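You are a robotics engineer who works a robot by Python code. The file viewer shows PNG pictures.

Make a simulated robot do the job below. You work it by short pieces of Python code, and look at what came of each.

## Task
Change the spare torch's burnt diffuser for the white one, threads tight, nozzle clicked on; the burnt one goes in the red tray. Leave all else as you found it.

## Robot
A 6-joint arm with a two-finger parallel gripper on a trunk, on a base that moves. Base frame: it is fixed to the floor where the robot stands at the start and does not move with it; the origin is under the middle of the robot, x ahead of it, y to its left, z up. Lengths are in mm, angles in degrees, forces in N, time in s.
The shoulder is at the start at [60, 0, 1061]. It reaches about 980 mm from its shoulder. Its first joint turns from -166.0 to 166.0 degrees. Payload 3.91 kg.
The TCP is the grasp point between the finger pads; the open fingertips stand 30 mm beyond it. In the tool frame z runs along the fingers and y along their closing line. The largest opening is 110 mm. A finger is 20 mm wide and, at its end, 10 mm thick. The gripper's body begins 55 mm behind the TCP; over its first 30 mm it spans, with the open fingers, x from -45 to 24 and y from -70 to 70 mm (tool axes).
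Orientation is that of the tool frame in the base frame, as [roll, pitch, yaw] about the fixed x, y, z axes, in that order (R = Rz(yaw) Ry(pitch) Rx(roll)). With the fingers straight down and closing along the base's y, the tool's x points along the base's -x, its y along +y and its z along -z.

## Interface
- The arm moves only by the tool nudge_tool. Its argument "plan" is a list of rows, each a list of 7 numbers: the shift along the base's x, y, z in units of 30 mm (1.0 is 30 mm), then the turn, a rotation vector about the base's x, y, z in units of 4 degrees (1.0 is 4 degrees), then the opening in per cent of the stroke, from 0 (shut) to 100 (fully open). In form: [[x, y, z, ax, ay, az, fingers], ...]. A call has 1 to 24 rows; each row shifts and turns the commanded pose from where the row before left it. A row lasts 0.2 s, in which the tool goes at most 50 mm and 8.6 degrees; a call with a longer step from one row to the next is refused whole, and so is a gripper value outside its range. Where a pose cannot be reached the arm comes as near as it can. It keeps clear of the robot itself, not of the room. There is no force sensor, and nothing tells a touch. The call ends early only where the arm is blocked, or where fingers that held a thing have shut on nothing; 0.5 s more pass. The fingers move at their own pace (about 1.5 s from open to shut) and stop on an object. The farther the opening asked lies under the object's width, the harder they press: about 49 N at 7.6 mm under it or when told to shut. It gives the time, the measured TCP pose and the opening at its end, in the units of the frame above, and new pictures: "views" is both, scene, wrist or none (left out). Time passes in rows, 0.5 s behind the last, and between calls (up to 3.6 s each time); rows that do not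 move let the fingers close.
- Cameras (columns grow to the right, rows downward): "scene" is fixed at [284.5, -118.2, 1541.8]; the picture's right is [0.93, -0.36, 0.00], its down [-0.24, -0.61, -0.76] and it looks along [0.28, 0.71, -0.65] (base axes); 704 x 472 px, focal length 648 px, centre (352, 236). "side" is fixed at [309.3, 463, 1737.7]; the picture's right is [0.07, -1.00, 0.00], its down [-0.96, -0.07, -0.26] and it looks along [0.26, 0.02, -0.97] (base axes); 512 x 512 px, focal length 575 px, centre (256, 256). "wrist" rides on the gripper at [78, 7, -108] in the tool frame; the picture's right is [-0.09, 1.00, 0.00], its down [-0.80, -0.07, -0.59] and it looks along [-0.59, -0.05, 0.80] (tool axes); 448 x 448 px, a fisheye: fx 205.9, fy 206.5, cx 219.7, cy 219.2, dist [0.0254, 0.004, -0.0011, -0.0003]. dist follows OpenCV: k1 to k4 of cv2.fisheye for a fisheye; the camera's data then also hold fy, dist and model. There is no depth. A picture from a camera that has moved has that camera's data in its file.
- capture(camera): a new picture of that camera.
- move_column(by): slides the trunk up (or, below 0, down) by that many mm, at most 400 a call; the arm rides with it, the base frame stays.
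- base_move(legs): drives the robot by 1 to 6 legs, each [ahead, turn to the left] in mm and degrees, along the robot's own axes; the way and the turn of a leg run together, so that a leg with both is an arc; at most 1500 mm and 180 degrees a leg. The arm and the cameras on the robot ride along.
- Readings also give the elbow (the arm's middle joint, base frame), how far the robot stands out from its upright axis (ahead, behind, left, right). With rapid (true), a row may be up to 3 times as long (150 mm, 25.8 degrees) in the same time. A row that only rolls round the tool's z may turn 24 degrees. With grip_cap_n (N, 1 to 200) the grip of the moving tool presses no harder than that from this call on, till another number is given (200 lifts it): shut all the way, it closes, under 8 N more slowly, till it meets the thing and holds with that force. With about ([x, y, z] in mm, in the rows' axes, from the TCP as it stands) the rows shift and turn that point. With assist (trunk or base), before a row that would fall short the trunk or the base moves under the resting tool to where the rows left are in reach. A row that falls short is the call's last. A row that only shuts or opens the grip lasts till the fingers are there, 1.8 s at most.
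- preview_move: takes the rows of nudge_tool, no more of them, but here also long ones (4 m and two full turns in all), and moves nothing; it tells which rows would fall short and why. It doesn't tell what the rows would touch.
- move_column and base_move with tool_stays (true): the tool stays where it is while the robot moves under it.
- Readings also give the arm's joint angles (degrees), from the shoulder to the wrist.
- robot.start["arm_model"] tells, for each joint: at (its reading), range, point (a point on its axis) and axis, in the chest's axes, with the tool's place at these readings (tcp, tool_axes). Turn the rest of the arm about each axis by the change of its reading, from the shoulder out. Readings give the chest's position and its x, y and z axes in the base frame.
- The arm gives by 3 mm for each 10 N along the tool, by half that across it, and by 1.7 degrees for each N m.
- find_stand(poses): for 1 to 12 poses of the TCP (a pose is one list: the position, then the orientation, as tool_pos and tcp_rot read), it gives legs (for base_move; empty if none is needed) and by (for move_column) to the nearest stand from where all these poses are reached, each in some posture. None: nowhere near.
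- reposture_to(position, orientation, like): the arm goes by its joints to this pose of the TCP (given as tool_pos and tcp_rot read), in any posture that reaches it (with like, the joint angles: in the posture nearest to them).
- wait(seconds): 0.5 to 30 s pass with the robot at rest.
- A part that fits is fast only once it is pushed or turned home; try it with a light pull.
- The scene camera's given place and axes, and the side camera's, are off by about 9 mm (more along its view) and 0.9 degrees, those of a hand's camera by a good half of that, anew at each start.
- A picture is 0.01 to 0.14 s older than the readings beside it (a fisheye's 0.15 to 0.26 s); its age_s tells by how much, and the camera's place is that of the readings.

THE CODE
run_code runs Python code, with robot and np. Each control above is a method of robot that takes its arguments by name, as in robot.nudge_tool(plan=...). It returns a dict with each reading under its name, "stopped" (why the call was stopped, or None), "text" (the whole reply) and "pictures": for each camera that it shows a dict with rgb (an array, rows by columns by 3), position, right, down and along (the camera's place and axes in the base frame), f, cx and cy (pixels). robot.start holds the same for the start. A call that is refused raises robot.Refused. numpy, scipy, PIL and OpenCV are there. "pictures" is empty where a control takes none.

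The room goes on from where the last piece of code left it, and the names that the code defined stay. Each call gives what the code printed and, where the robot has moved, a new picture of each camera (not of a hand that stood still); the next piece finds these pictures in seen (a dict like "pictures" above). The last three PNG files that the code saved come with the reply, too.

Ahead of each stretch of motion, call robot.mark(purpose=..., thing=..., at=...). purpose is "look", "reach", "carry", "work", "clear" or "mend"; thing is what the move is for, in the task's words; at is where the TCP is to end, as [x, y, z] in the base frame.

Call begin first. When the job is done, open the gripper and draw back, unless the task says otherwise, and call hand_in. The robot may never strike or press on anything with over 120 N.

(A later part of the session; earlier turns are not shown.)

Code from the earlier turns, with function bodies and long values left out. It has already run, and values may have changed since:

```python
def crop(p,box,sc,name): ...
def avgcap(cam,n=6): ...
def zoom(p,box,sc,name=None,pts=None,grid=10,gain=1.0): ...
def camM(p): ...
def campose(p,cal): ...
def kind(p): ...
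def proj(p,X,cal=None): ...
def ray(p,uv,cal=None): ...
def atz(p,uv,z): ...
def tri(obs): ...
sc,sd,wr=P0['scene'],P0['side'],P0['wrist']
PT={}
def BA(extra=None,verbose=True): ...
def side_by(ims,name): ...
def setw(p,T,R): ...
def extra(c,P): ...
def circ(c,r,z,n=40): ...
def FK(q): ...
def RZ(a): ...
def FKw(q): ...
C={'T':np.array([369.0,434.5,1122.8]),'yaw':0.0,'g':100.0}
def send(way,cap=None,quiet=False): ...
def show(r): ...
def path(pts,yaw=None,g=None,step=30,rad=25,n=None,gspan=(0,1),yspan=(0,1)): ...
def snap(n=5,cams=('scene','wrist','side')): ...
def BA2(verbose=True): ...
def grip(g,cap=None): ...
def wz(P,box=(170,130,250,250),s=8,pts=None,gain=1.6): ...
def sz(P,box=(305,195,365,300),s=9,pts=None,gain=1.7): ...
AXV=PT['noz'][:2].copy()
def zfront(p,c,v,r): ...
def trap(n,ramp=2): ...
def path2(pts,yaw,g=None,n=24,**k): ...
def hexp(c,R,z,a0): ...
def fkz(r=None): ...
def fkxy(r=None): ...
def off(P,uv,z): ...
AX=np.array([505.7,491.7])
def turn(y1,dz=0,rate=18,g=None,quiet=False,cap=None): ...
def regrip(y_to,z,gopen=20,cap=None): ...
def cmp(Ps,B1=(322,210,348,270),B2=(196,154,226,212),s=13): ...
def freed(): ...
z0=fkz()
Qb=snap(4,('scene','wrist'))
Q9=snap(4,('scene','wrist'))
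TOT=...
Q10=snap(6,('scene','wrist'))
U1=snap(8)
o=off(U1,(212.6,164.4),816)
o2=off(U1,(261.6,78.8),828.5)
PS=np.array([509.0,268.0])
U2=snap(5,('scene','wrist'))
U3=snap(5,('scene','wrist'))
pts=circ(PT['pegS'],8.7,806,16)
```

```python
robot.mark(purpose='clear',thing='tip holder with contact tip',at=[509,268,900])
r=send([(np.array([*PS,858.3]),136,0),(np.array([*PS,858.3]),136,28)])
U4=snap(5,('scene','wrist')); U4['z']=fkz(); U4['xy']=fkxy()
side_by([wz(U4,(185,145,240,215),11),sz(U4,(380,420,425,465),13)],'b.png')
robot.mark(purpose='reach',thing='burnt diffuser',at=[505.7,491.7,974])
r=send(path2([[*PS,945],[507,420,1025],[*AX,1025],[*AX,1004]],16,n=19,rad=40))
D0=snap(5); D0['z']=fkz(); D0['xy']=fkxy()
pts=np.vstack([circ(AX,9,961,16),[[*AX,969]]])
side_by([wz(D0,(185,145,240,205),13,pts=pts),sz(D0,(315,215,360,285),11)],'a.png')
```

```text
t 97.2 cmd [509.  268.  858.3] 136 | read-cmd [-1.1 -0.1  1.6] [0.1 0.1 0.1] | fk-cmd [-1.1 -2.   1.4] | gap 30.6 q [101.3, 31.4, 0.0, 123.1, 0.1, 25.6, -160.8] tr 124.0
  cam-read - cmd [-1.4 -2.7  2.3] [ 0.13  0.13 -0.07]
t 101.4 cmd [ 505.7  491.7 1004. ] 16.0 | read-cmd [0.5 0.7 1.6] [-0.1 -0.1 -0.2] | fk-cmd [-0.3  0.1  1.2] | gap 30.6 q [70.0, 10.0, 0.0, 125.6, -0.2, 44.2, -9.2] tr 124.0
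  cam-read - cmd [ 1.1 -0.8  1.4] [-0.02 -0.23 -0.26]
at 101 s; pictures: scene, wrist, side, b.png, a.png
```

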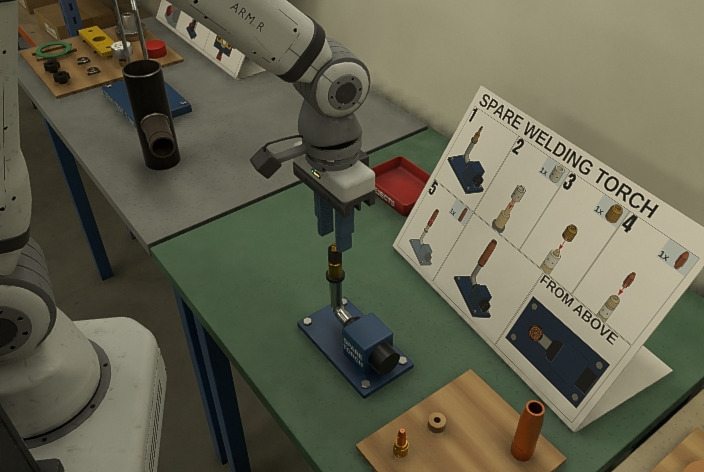

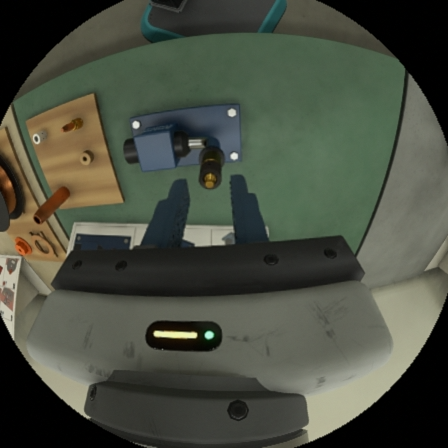

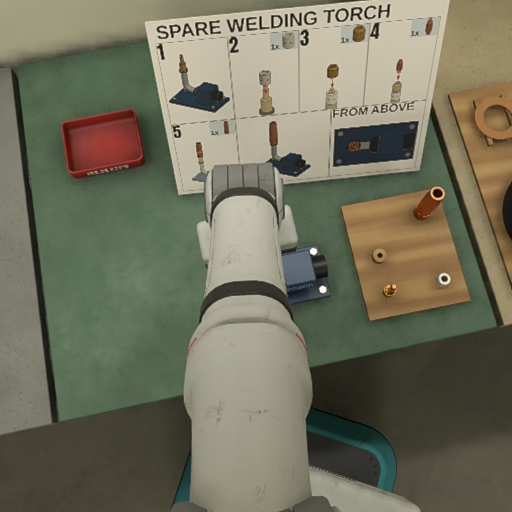

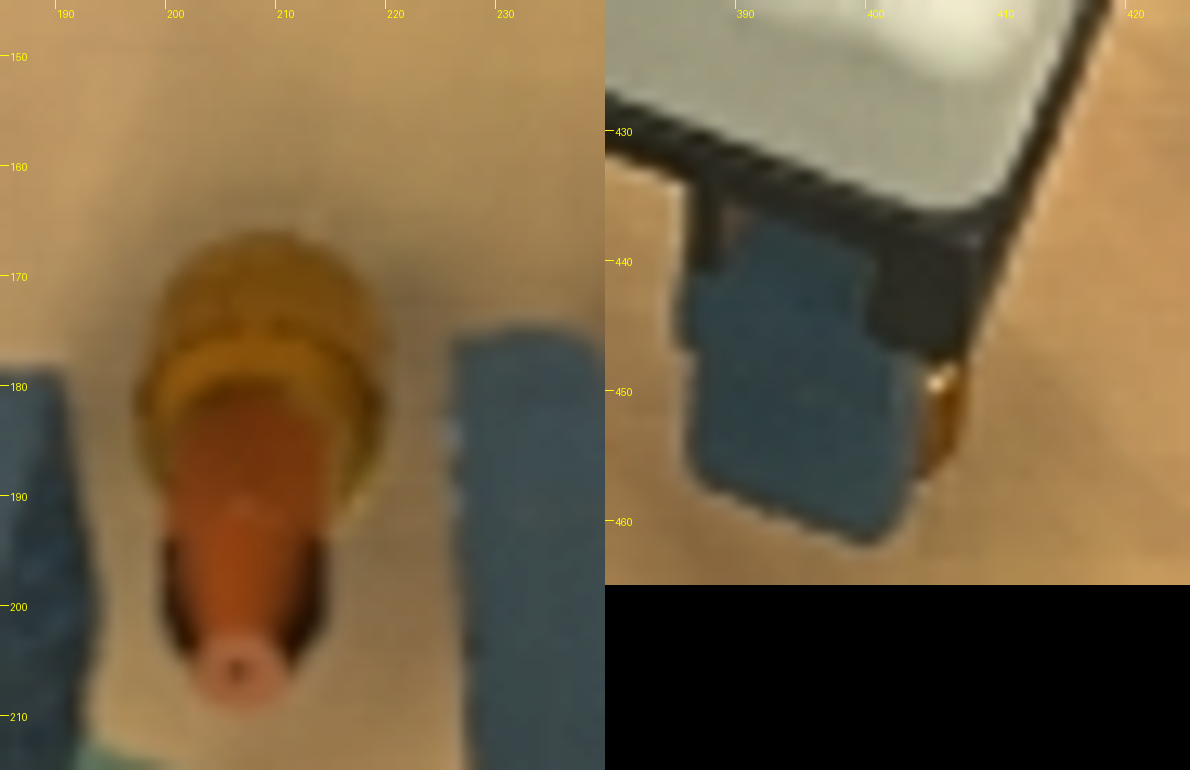

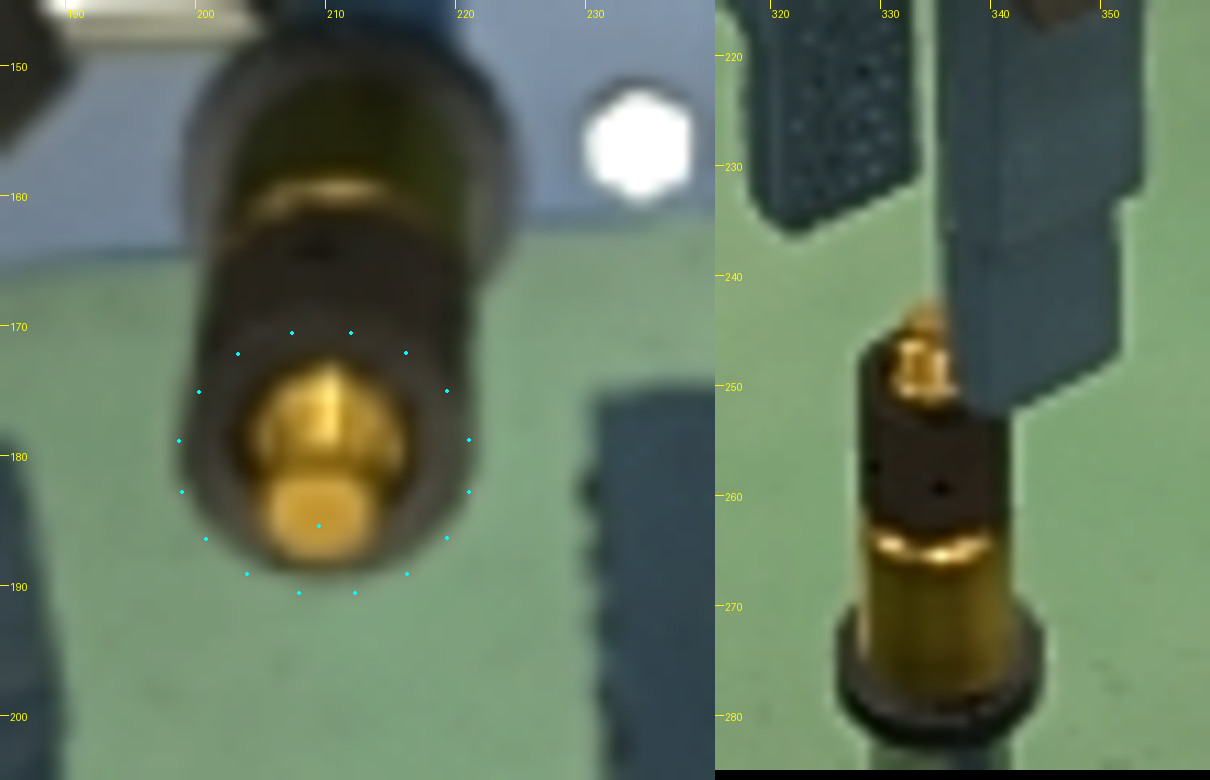

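```python
r=send(path([[505.3,491.6,973]],step=10))
r=grip(0,cap=22)
D1=snap(5,('scene','wrist')); D1['z']=fkz(); D1['xy']=fkxy()
robot.mark(purpose='work',thing='burnt diffuser (slide off the stem)',at=[505.5,491.7,1025])
r=send(path([[505.5,491.9,1025]],step=9))
D2=snap(5,('scene','wrist')); D2['z']=fkz(); D2['xy']=fkxy()
side_by([wz(P,(185,145,235,210),12,gain=2.2) for P in(D1,D2)],'a.png'); side_by([sz(P,(315,210,360,285),12) for P in(D1,D2)],'b.png')
TD=np.array([735,764.])
d=(np.array([*TD,1025])-C['T'])/30
print(robot.preview_move(plan=[[d[0]*.5,d[1]*.8,0,0,0,0,0],[d[0]*.5,d[1]*.2,-100/30,0,0,0,0],[0,0,-90/30,0,0,0,0]])['text'])
print('tray floor corner',tri([(sc,(400.3,166)),(sd,(68,129.5))]))
```

```text
t 102.8 cmd [505.3 491.6 973. ] 16.0 | read-cmd [1.9 0.8 2. ] [-0.  -0.2 -0.1] | fk-cmd [ 1.1 -0.1  1.1] | gap 30.6 q [70.1, 13.4, 0.0, 127.2, -0.1, 39.2, -9.4] tr 124.0
t 104.2 cmd [505.3 491.6 973. ] 16.0 | read-cmd [1.8 0.9 1.6] [-0.1 -0.1 -0.1] | fk-cmd [ 1.1 -0.1  1.1] | gap 18.2 q [70.1, 13.4, 0.0, 127.2, -0.1, 39.2, -9.4] tr 124.0
  cam-read - cmd [ 1.7 -1.7  0.9] [-0.09 -0.23 -0.19]
t 106.3 cmd [ 505.5  491.9 1025. ] 16.0 | read-cmd [-1.4 -0.5  1.3] [-0.  -0.2 -0.1] | fk-cmd [-0.4  0.1  1. ] | gap 18.2 q [70.0, 8.0, 0.0, 124.2, -0.1, 47.7, -9.4] tr 124.0
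  cam-read - cmd [-0.1 -1.8  0.7] [-0.06 -0.23 -0.1 ]
every row is in reach
tray floor corner [766.72054314 840.72838215 801.20676616]
at 106 s; pictures: scene, wrist, side, a.png, b.png
```

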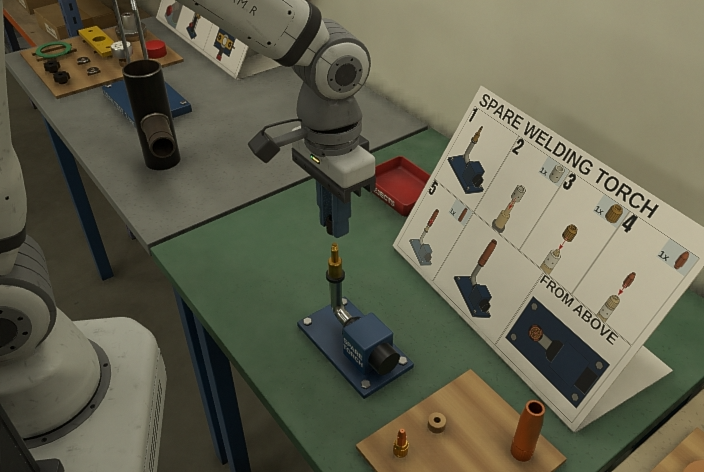

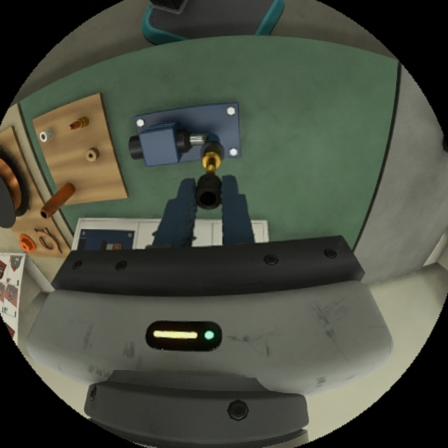

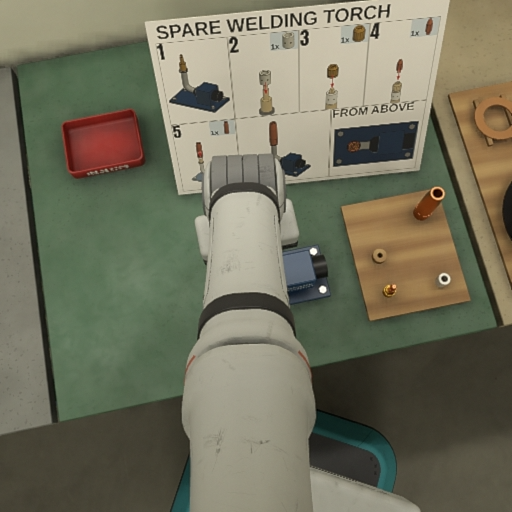

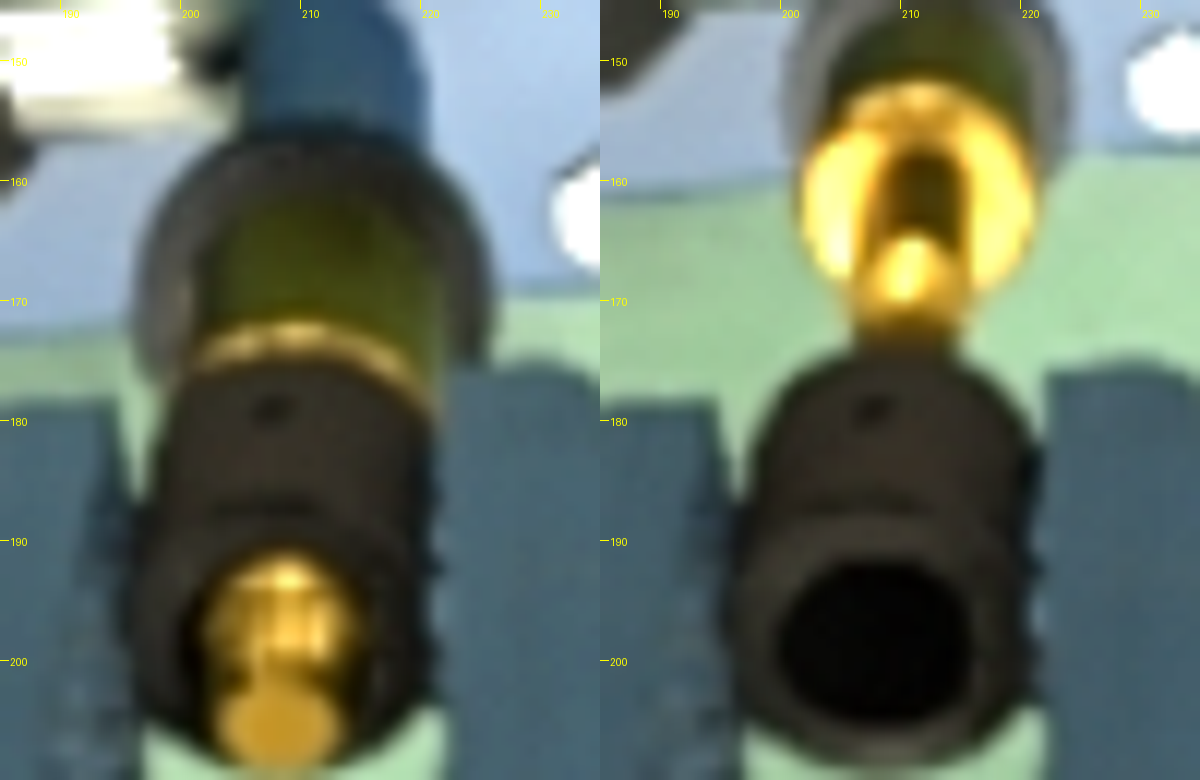

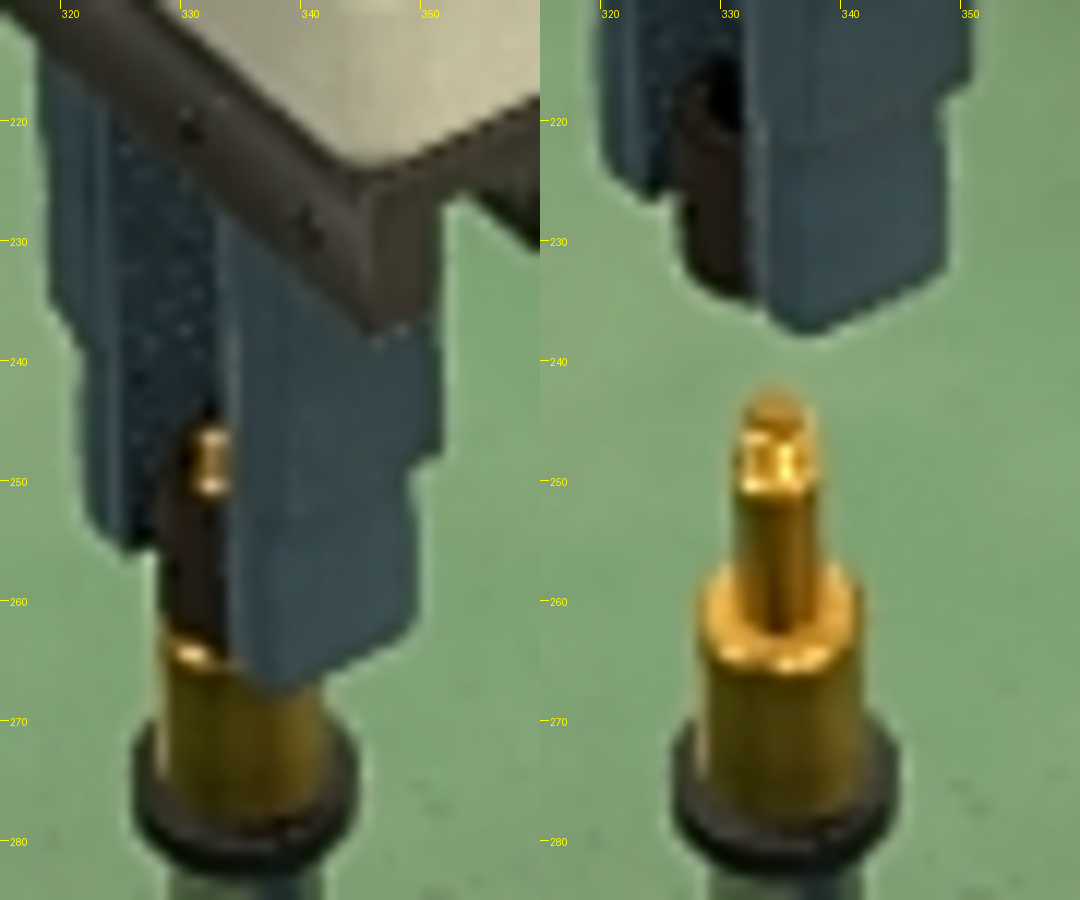

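```python
trc=[atz(sd,q,823) for q in[(68.5,173.5),(61,122),(133.5,107.5),(143,159)]]; TR=np.mean(trc,0); print(TR)
TD=TR[:2]+[-8,0]
robot.mark(purpose='carry',thing='burnt diffuser (into the red tray)',at=[round(TD[0]),round(TD[1]),837])
r=send(path([[620,715,1015],[*TD,930],[*TD,846]],step=36,rad=55)+[(np.array([*TD,z]),16,0) for z in(843,840,838,836.5)])
D3=snap(5)
side_by([wz(D3,(130,100,300,250),4.5),zoom(D3['side'],(50,100,160,190),6)],'a.png')
```

```text
[740.04563089 770.51277122 823.        ]
t 111.5 cmd [732.  770.5 836.5] 16 | read-cmd [ 0.8 -0.4  0.9] [ 0.2 -0.2 -0.2] | fk-cmd [ 1.  -1.2  1.5] | gap 18.2 q [49.0, 61.2, 0.0, 63.1, 0.1, 55.4, 11.6] tr 124.0
  cam-read - cmd [ 1.7 -1.9  1.2] [ 0.13 -0.34 -0.26]
at 112 s; pictures: scene, wrist, side, a.png
```

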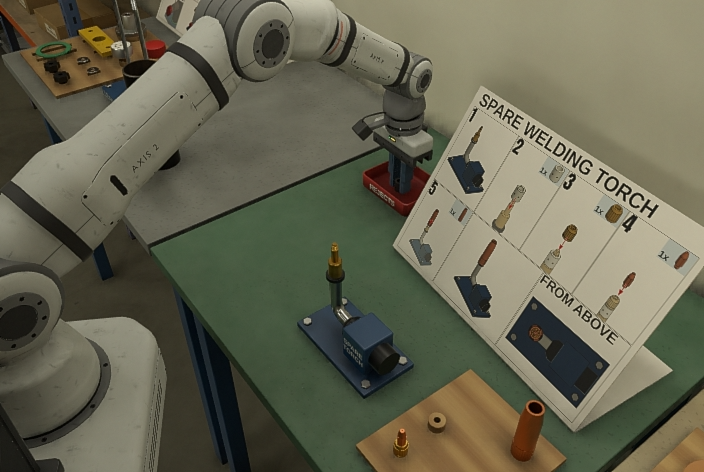

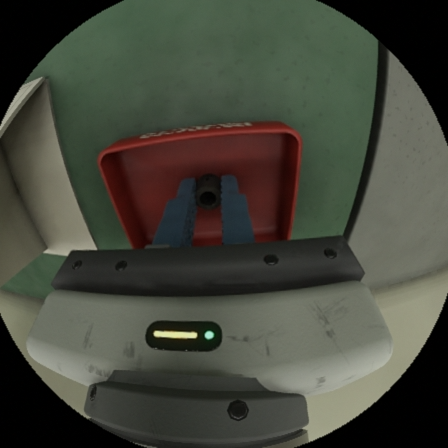

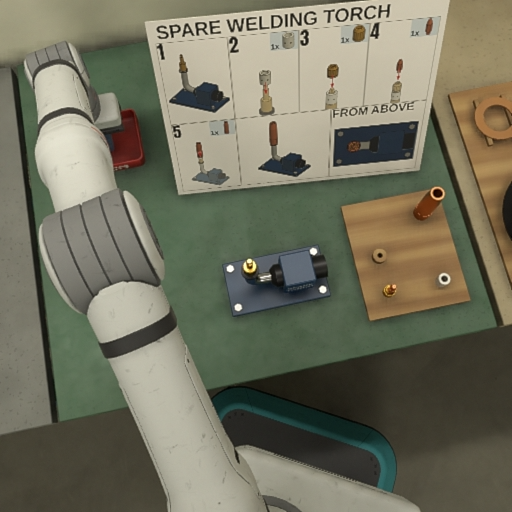

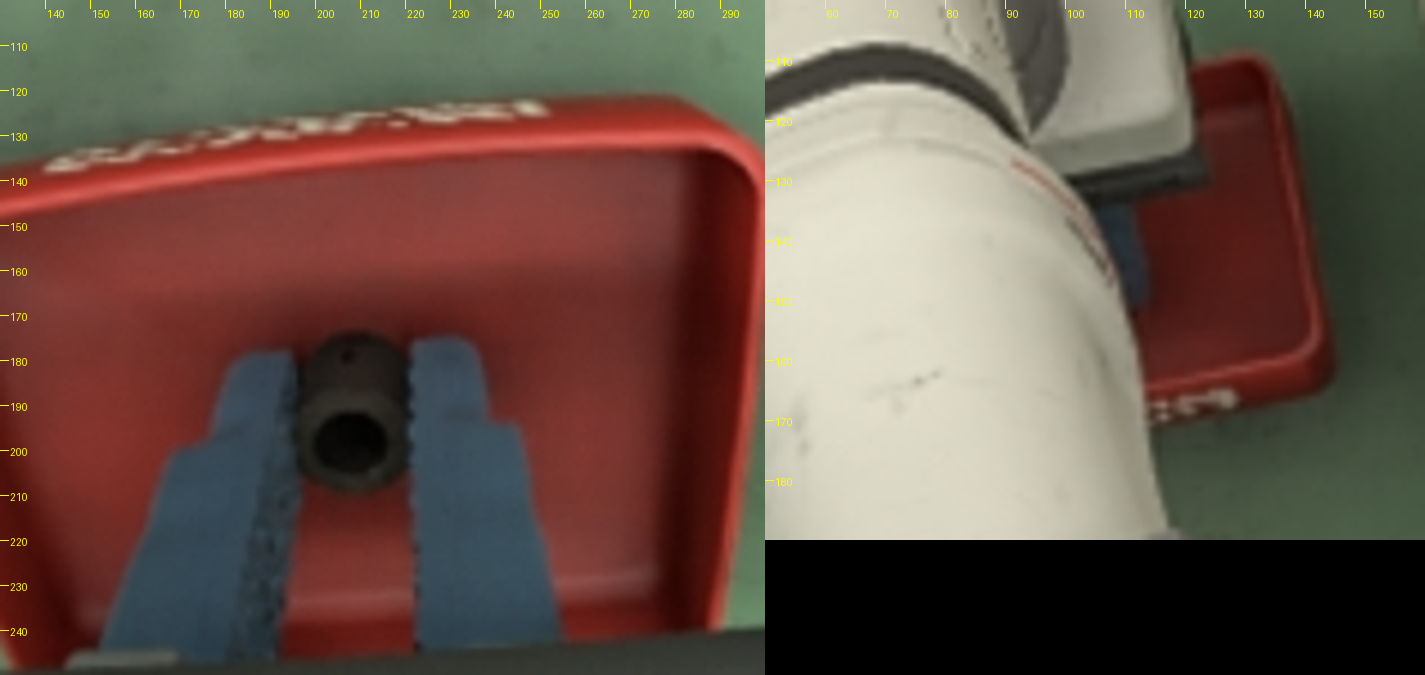

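```python
robot.mark(purpose='clear',thing='burnt diffuser',at=[round(TD[0]),round(TD[1]),900])
r=send([(np.array([*TD,835.3]),16,0),(np.array([*TD,835.3]),16,0),(np.array([*TD,835.3]),16,28)])
D4=snap(3,('wrist',))
WH=np.array([533.0,182.0])
robot.mark(purpose='reach',thing='white diffuser',at=[533,182,842])
y0=C['yaw']
pts=[[*TD,930],[620,700,1025],[560,420,1025],[*WH,960],[*WH,872]]
dense=path(pts,n=400,rad=60); Dn=np.array([C['T']]+[d[0] for d in dense]); s=np.r_[0,np.cumsum(np.linalg.norm(np.diff(Dn,axis=0),axis=1))]
u=trap(24,4); way=[(np.array([np.interp(a*s[-1],s,Dn[:,j]) for j in range(3)]),16,28) for a in u]
print(s[-1],np.diff(u).max()*s[-1])
r=send(way)
E0=snap(5); E0['z']=fkz(); E0['xy']=fkxy()
pts=np.vstack([circ(WH,9,829.3,16),[[*WH,829.3]]])
side_by([wz(E0,(185,145,240,205),13,pts=pts,gain=1.1),wz(D4,(170,145,250,220),7)],'a.png')
```

```text
t 112.6 cmd [732.  770.5 835.3] 16 | read-cmd [ 0.7 -0.1  2.5] [ 0.1 -0.1 -0.2] | fk-cmd [ 0.5 -1.8  0.9] | gap 30.7 q [49.0, 61.3, 0.0, 63.2, 0.0, 55.3, 11.6] tr 124.0
  cam-read - cmd [-0.6 -1.1  1.5] [ 0.07 -0.26 -0.23]
848.6472556866411 42.43236278433209
t 117.9 cmd [533. 182. 872.] 16 | read-cmd [-0.9 -2.3  2.7] [ 0.2 -0.2 -0.1] | fk-cmd [-1.5 -1.1  1.2] | gap 30.7 q [109.2, 35.0, 0.0, 111.7, 0.5, 33.2, -49.0] tr 124.0
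  cam-read - cmd [ 0.  -1.8  2. ] [ 0.2  -0.32 -0.19]
at 118 s; pictures: scene, wrist, side, a.png
```

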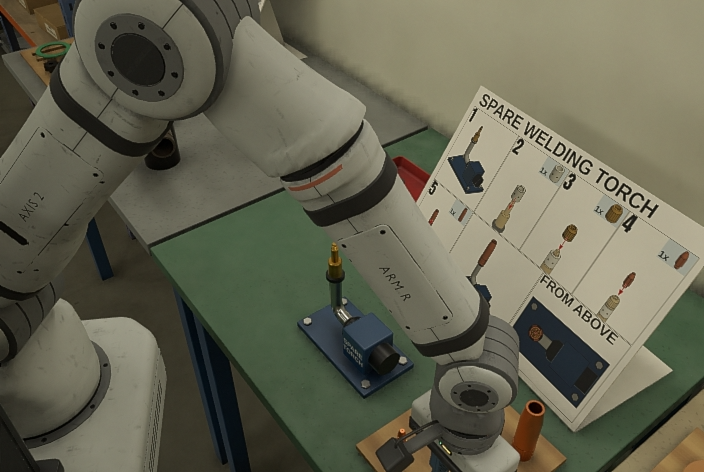

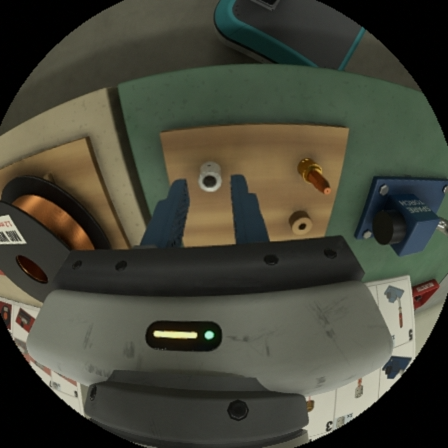

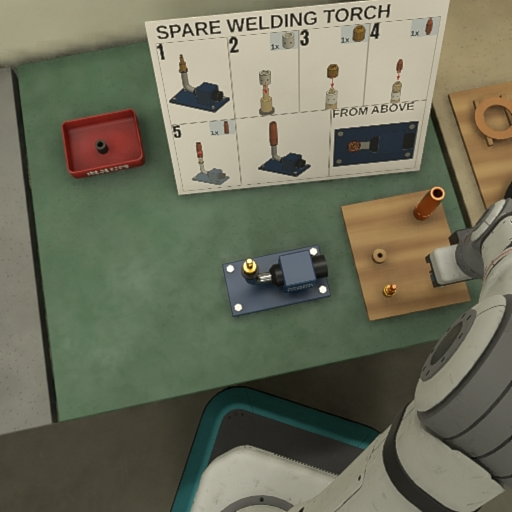

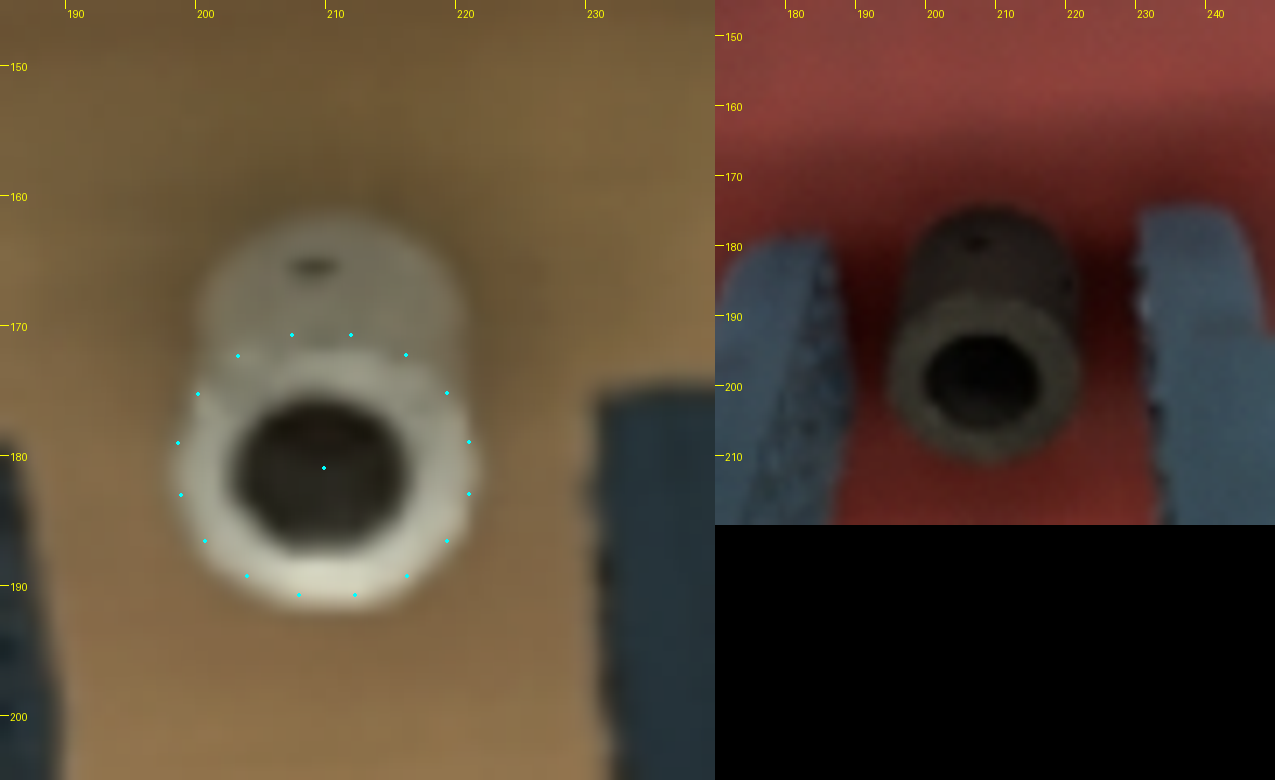

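```python
o=off(E0,(209.7,181.8),829.5); print(o,E0['xy']+o)
WH=np.array([533.4,182.0])
r=send(path([[*WH,841.6]],step=10))
r=grip(0,cap=22)
E1=snap(5,('wrist',)); E1['z']=fkz(); E1['xy']=fkxy()
side_by([wz(D2,(185,160,235,220),12,gain=2.2),wz(E1,(185,160,235,220),12,gain=1.4)],'a.png')
```

```text
[ 0.97548777 -0.03807074] [532.46226662 180.87481181]
t 119.3 cmd [533.4 182.  841.6] 16.0 | read-cmd [-1.7 -2.1 -0.2] [ 0.2 -0.2 -0.2] | fk-cmd [-1.9 -1.2  0.5] | gap 30.7 q [109.2, 38.6, 0.0, 111.7, 0.5, 29.6, -49.0] tr 124.0
t 120.6 cmd [533.4 182.  841.6] 16.0 | read-cmd [-1.7 -2.5  0. ] [ 0.2 -0.2 -0.1] | fk-cmd [-1.3 -1.4  0.8] | gap 18.2 q [109.2, 38.6, 0.0, 111.6, 0.6, 29.7, -49.1] tr 124.0
  cam-read - cmd [ 0.2 -3.4  1.2] [ 0.16 -0.36 -0.22]
at 121 s; pictures: scene, wrist, side, a.png
```

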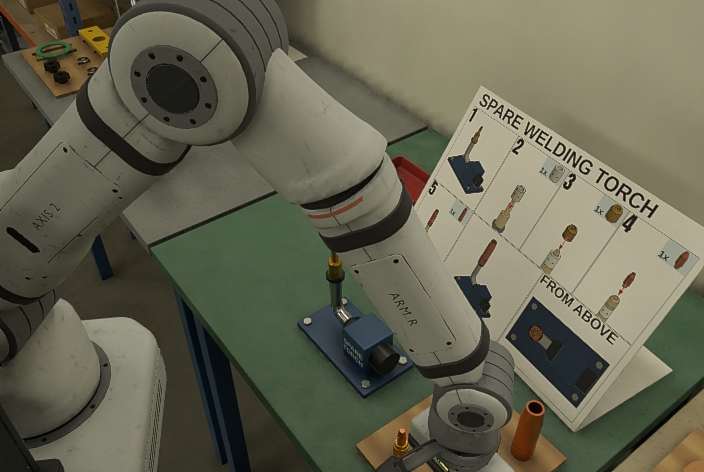

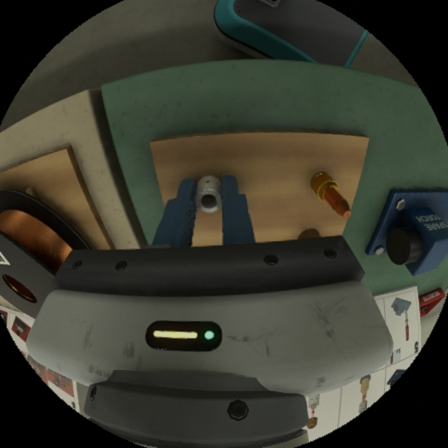

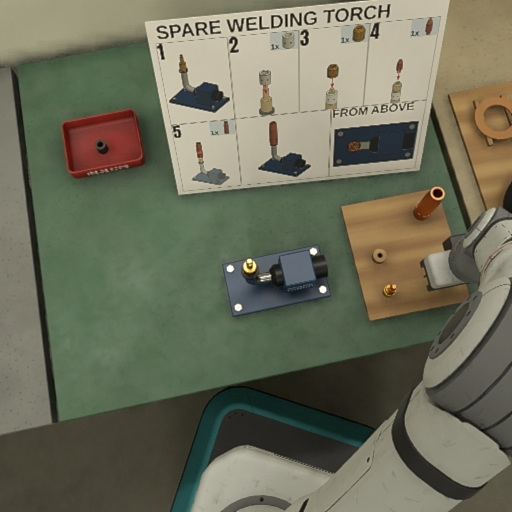

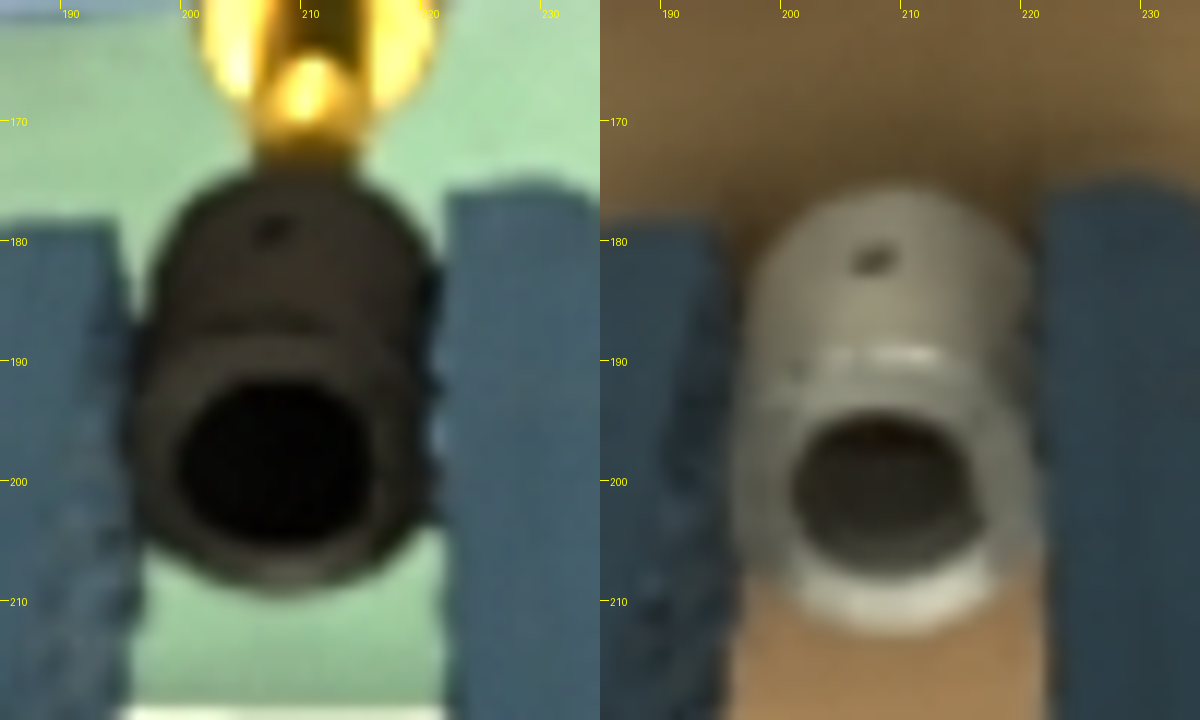

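```python
ow=off(E1,(208.5,201.2),829.5); print(ow, off(D1,(207.9,198.6),961)+D1['xy'])
AW=np.array([504.6,491.4])
robot.mark(purpose='carry',thing='white diffuser (onto the torch stem)',at=[504.6,491.4,973])
r=send([(np.array([*WH,z]),16,0) for z in(843,847,853,862)]+[(T,y,g) for T,y,g in (lambda:(C.update(T=np.array([*WH,862.])),path([[*WH,940],[510,410,1035],[*AW,1035],[*AW,1011]],n=20,rad=40),C.update(T=np.array([*WH,841.6])))[1])()][1:])
E2=snap(6,('scene','wrist')); E2['z']=fkz(); E2['xy']=fkxy()
zb=E2['z']-34.9
pts=np.vstack([circ(AXV,9.2,zb,16),circ(AXV,9.2,zb+22.3,16)])
side_by([wz(E2,(185,145,235,220),11,gain=1.4),sz(E2,(315,210,355,275),13,pts=pts,gain=1.5)],'a.png')
```

```text
[0.16073308 0.14459832] [504.78404056 490.87615634]
t 125.5 cmd [ 504.6  491.4 1011. ] 16.0 | read-cmd [-0.3  0.1  1.5] [ 0.2 -0.  -0.2] | fk-cmd [-0.7  0.1  1.3] | gap 18.2 q [70.2, 9.1, 0.0, 125.4, 0.3, 45.3, -9.8] tr 124.0
  cam-read - cmd [-0.  -1.4  1.7] [ 0.22 -0.2  -0.23]
at 126 s; pictures: scene, wrist, side, a.png
```

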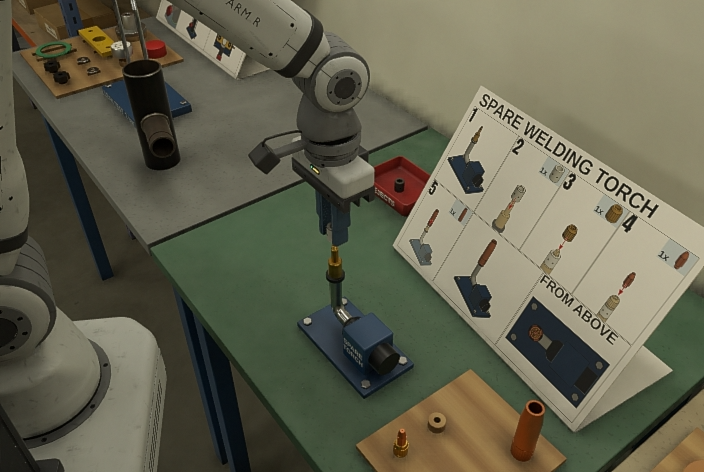

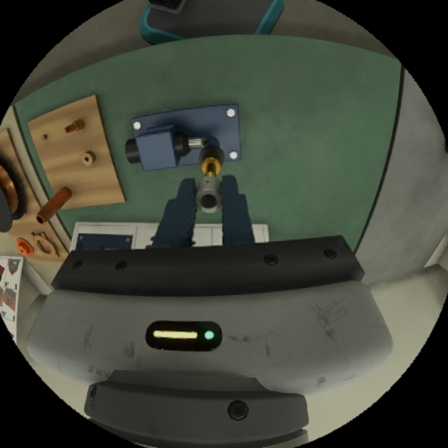

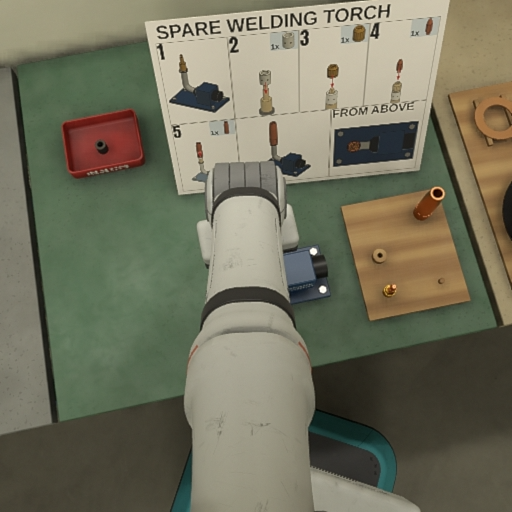

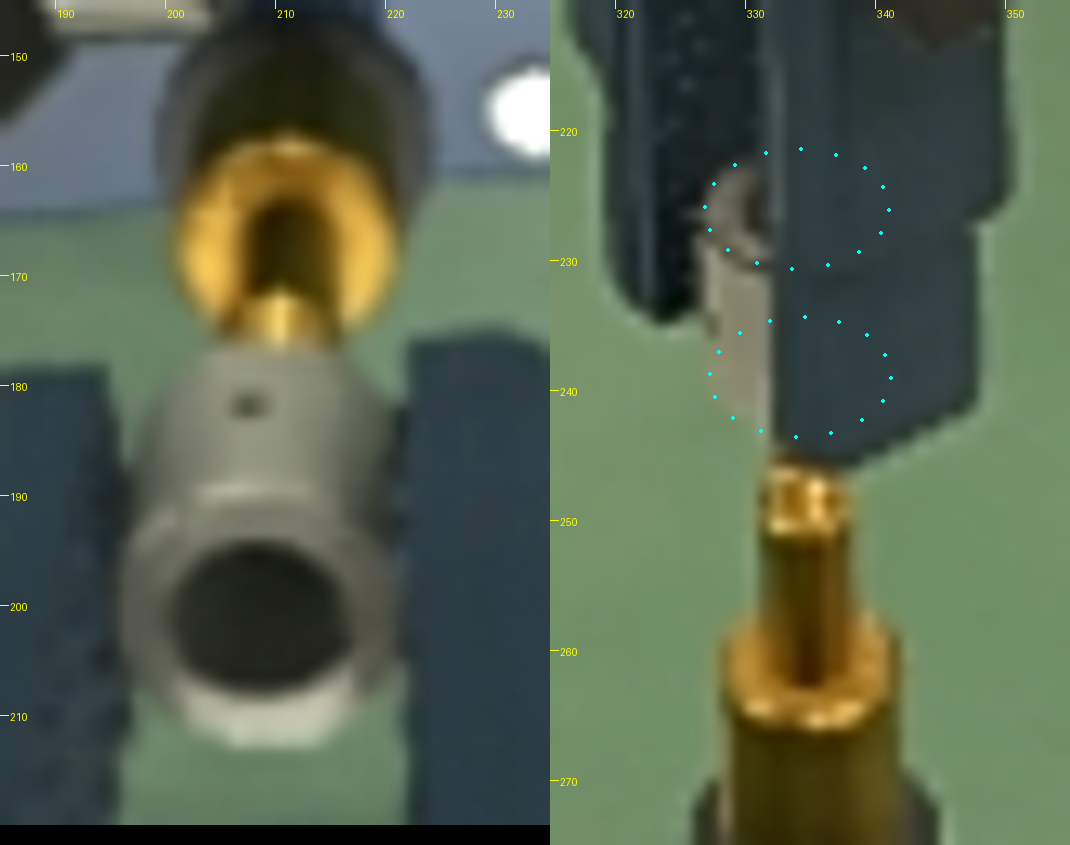

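```python
print(off(E2,(211.0,167.2),938.3))
AW=np.array([505.0,491.5])
r=send(path([[*AW,992]],step=5))
if fkz()<C['T'][2]+2.2:
    r=send(path([[*AW,970.5]],step=6))
E3=snap(6,('scene','wrist')); E3['z']=fkz(); E3['xy']=fkxy(); print(E3['z'],D1['z'])
side_by([wz(P,(185,155,235,220),11,gain=1.6) for P in(D1,E3)],'a.png'); side_by([sz(P,(315,230,355,285),13) for P in(D1,E3)],'b.png')
```

```text
[ 0.78739866 -0.01181591]
t 127.1 cmd [505.  491.5 992. ] 16.0 | read-cmd [ 0.9 -1.1  2.1] [ 0.2 -0.1 -0.2] | fk-cmd [-0.4 -1.1  1.9] | gap 18.2 q [70.4, 11.0, 0.0, 126.5, 0.4, 42.2, -10.0] tr 124.0
t 128.5 cmd [505.  491.5 970.5] 16.0 | read-cmd [-0.7 -2.7  3.1] [ 0.2 -0.2 -0.1] | fk-cmd [-0.2 -0.7  2.5] | gap 18.2 q [70.3, 13.3, 0.0, 127.6, 0.3, 38.8, -9.9] tr 124.0
  cam-read - cmd [ 0.2 -1.6  3.3] [ 0.16 -0.31 -0.25]
972.4799470159645 973.6313321611938
at 129 s; pictures: scene, wrist, side, a.png, b.png
```

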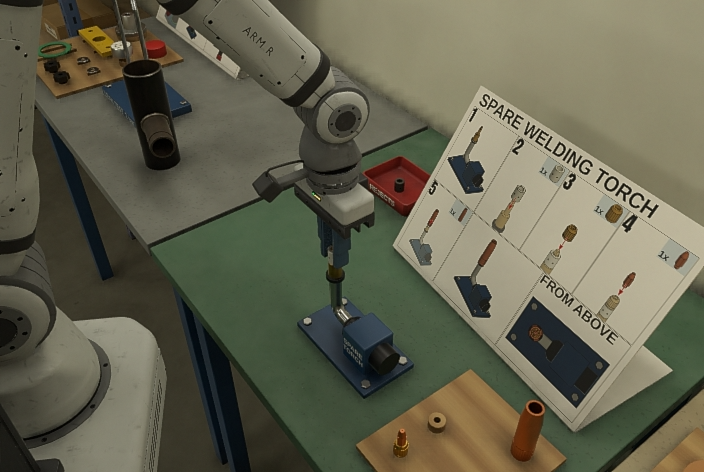

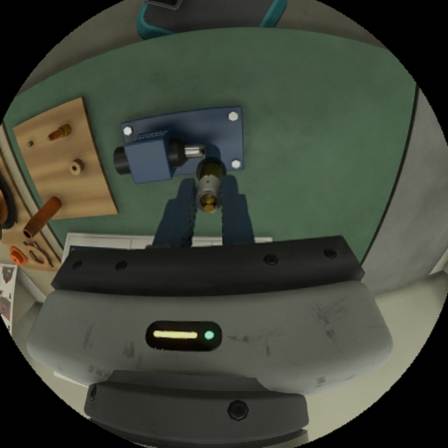

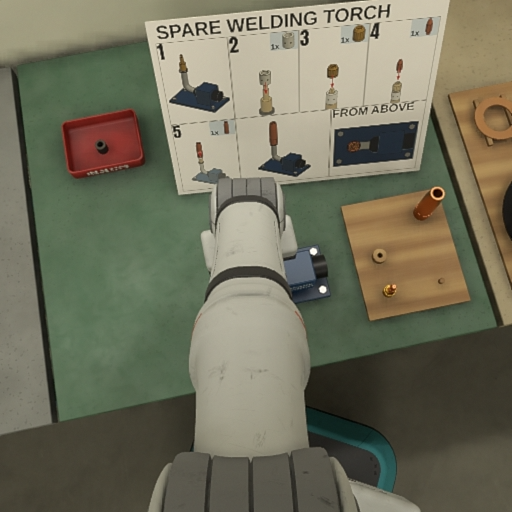

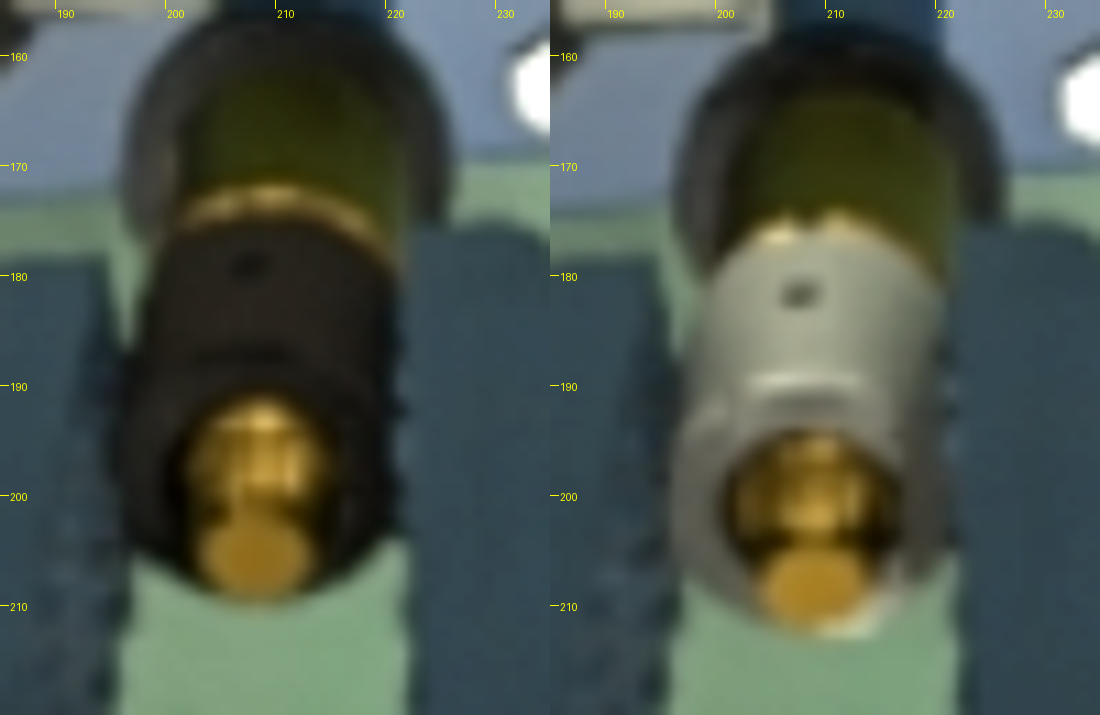

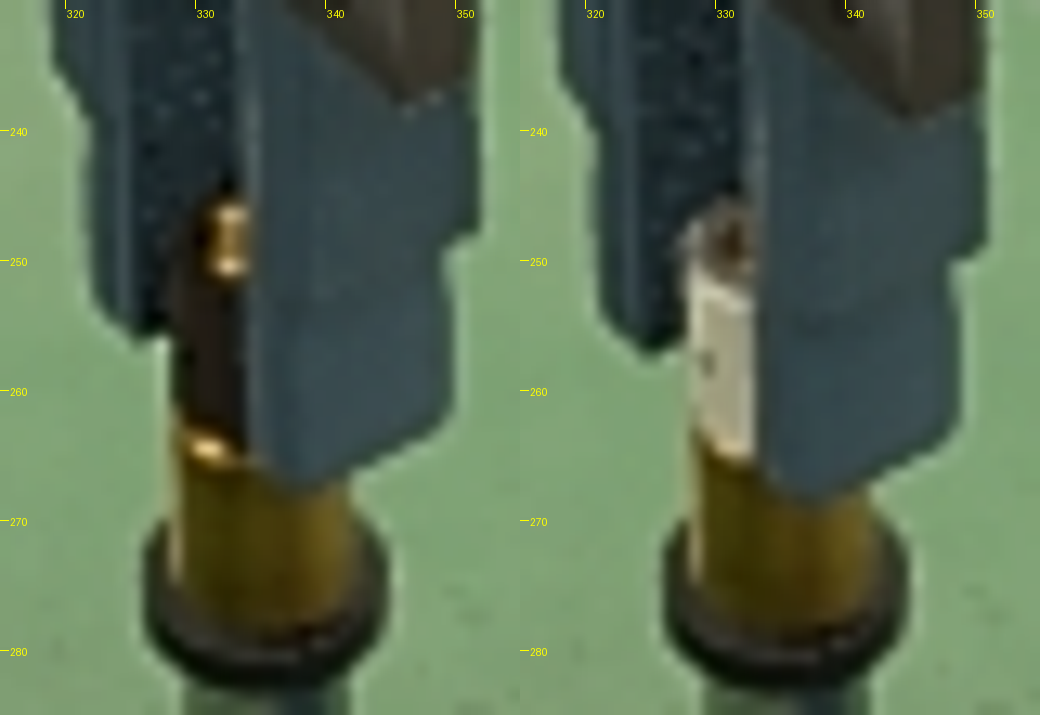

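```python
robot.mark(purpose='work',thing='white diffuser (press home)',at=[505,491.5,972])
r=send([(np.array([*AW,z]),16,0) for z in(969.5,968.7)]); print(fkz())
robot.mark(purpose='clear',thing='white diffuser',at=[505,491.5,1020])
r=send([(np.array([*AW,971.5]),16,0),(np.array([*AW,971.5]),16,27)])
robot.mark(purpose='reach',thing='tip holder with contact tip',at=[509,268,859])
PS=np.array([509.0,268.2])
r=send(path2([[*AW,1028],[507,420,1025],[*PS,945],[*PS,888]],136,g=22,n=19,rad=35,gspan=(.3,.7)))
F0=snap(6); F0['z']=fkz(); F0['xy']=fkxy()
side_by([wz(F0,(185,145,235,205),12,gain=1.6,pts=np.array([[*PS,852]])),sz(U1,(320,235,350,285),14,gain=1.6),sz(F0,(320,235,350,285),14,gain=1.6)],'a.png')
```

```text
t 129.1 cmd [505.  491.5 968.7] 16 | read-cmd [-0.7 -2.7  4.9] [ 0.2 -0.2 -0.1] | fk-cmd [-0.2 -0.7  4.3] | gap 18.2 q [70.3, 13.3, 0.0, 127.6, 0.3, 38.8, -9.9] tr 124.0
972.4799470159645
t 129.8 cmd [505.  491.5 971.5] 16 | read-cmd [-0.7 -2.7  1.9] [ 0.2 -0.2 -0.1] | fk-cmd [-0.2 -0.7  1.5] | gap 30.2 q [70.3, 13.3, 0.0, 127.6, 0.3, 38.8, -9.9] tr 124.0
t 134.0 cmd [509.  268.2 888. ] 136.0 | read-cmd [-0.6 -0.4  1.6] [ 0.3  0.4 -0. ] | fk-cmd [-1.2 -0.9  0.9] | gap 24.4 q [101.2, 27.7, 0.0, 122.8, 0.3, 29.9, -160.9] tr 124.0
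  cam-read - cmd [-0.4 -1.6  1. ] [ 0.3   0.37 -0.09]
at 134 s; pictures: scene, wrist, side, a.png
```

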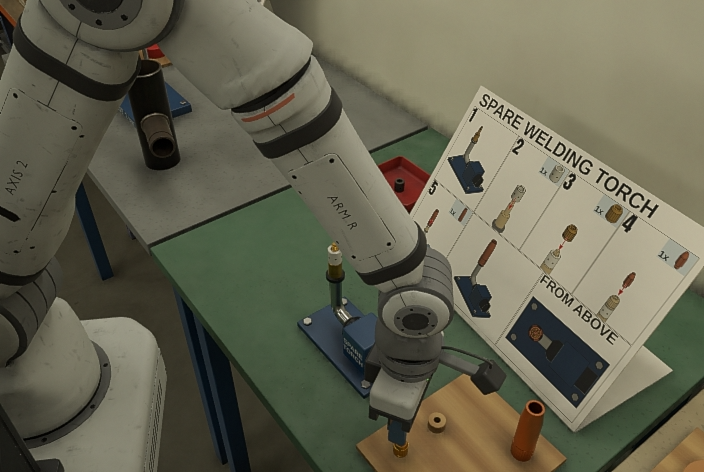

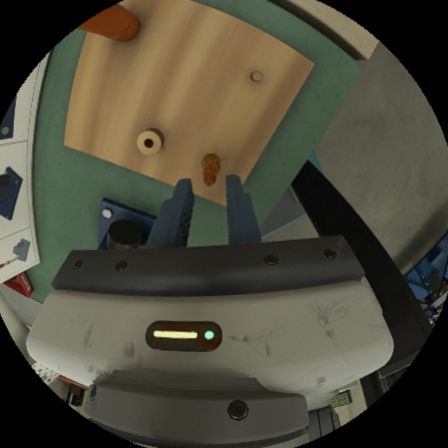

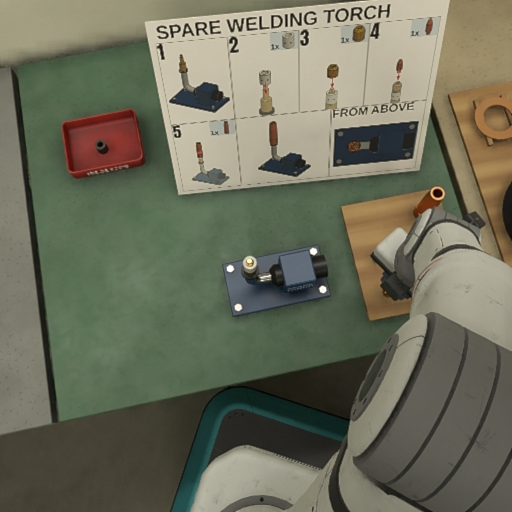

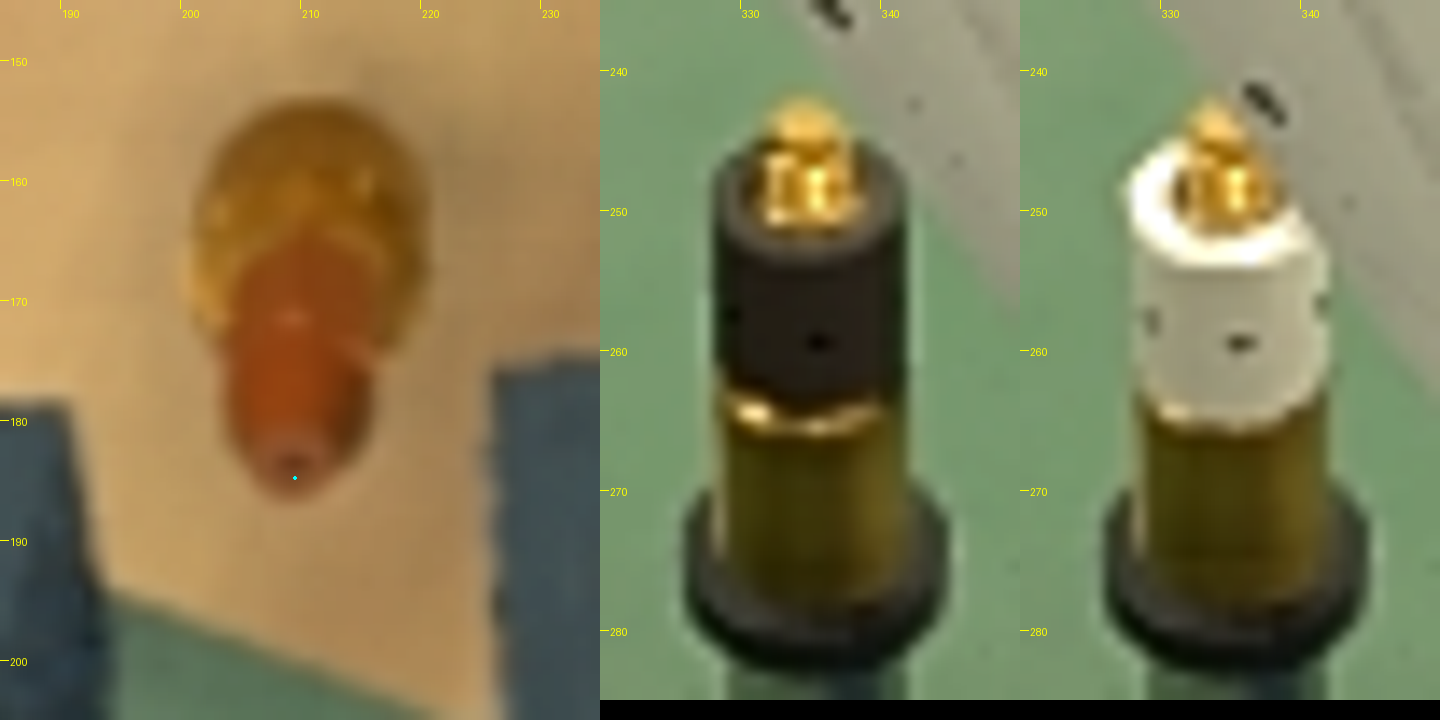

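```python
PS=np.array([509.4,267.9])
r=send(path([[*PS,858.0]],step=10))
F1=snap(4,('wrist',))
r=grip(0,cap=200)
F2=snap(5,('wrist','scene')); F2['z']=fkz()
side_by([wz(P,(190,155,230,215),11,gain=2) for P in(U3,F1,F2)],'a.png')
```

```text
t 135.2 cmd [509.4 267.9 858. ] 136.0 | read-cmd [-0.9  0.   1.9] [ 0.3  0.3 -0.2] | fk-cmd [-1.6  0.4  1. ] | gap 24.4 q [101.1, 31.5, 0.0, 123.1, 0.4, 25.8, -160.8] tr 124.0
  cam-read - cmd [-0.7 -0.1  1.7] [ 0.38  0.31 -0.2 ]
t 136.4 cmd [509.4 267.9 858. ] 136.0 | read-cmd [-0.8  0.2  1.7] [ 0.3  0.3 -0.2] | fk-cmd [-1.6  0.4  1. ] | gap 10.6 q [101.1, 31.5, 0.0, 123.1, 0.4, 25.8, -160.8] tr 124.0
  cam-read - cmd [-0.6  0.1  1.4] [ 0.38  0.31 -0.2 ]
at 136 s; pictures: scene, wrist, side, a.png
```

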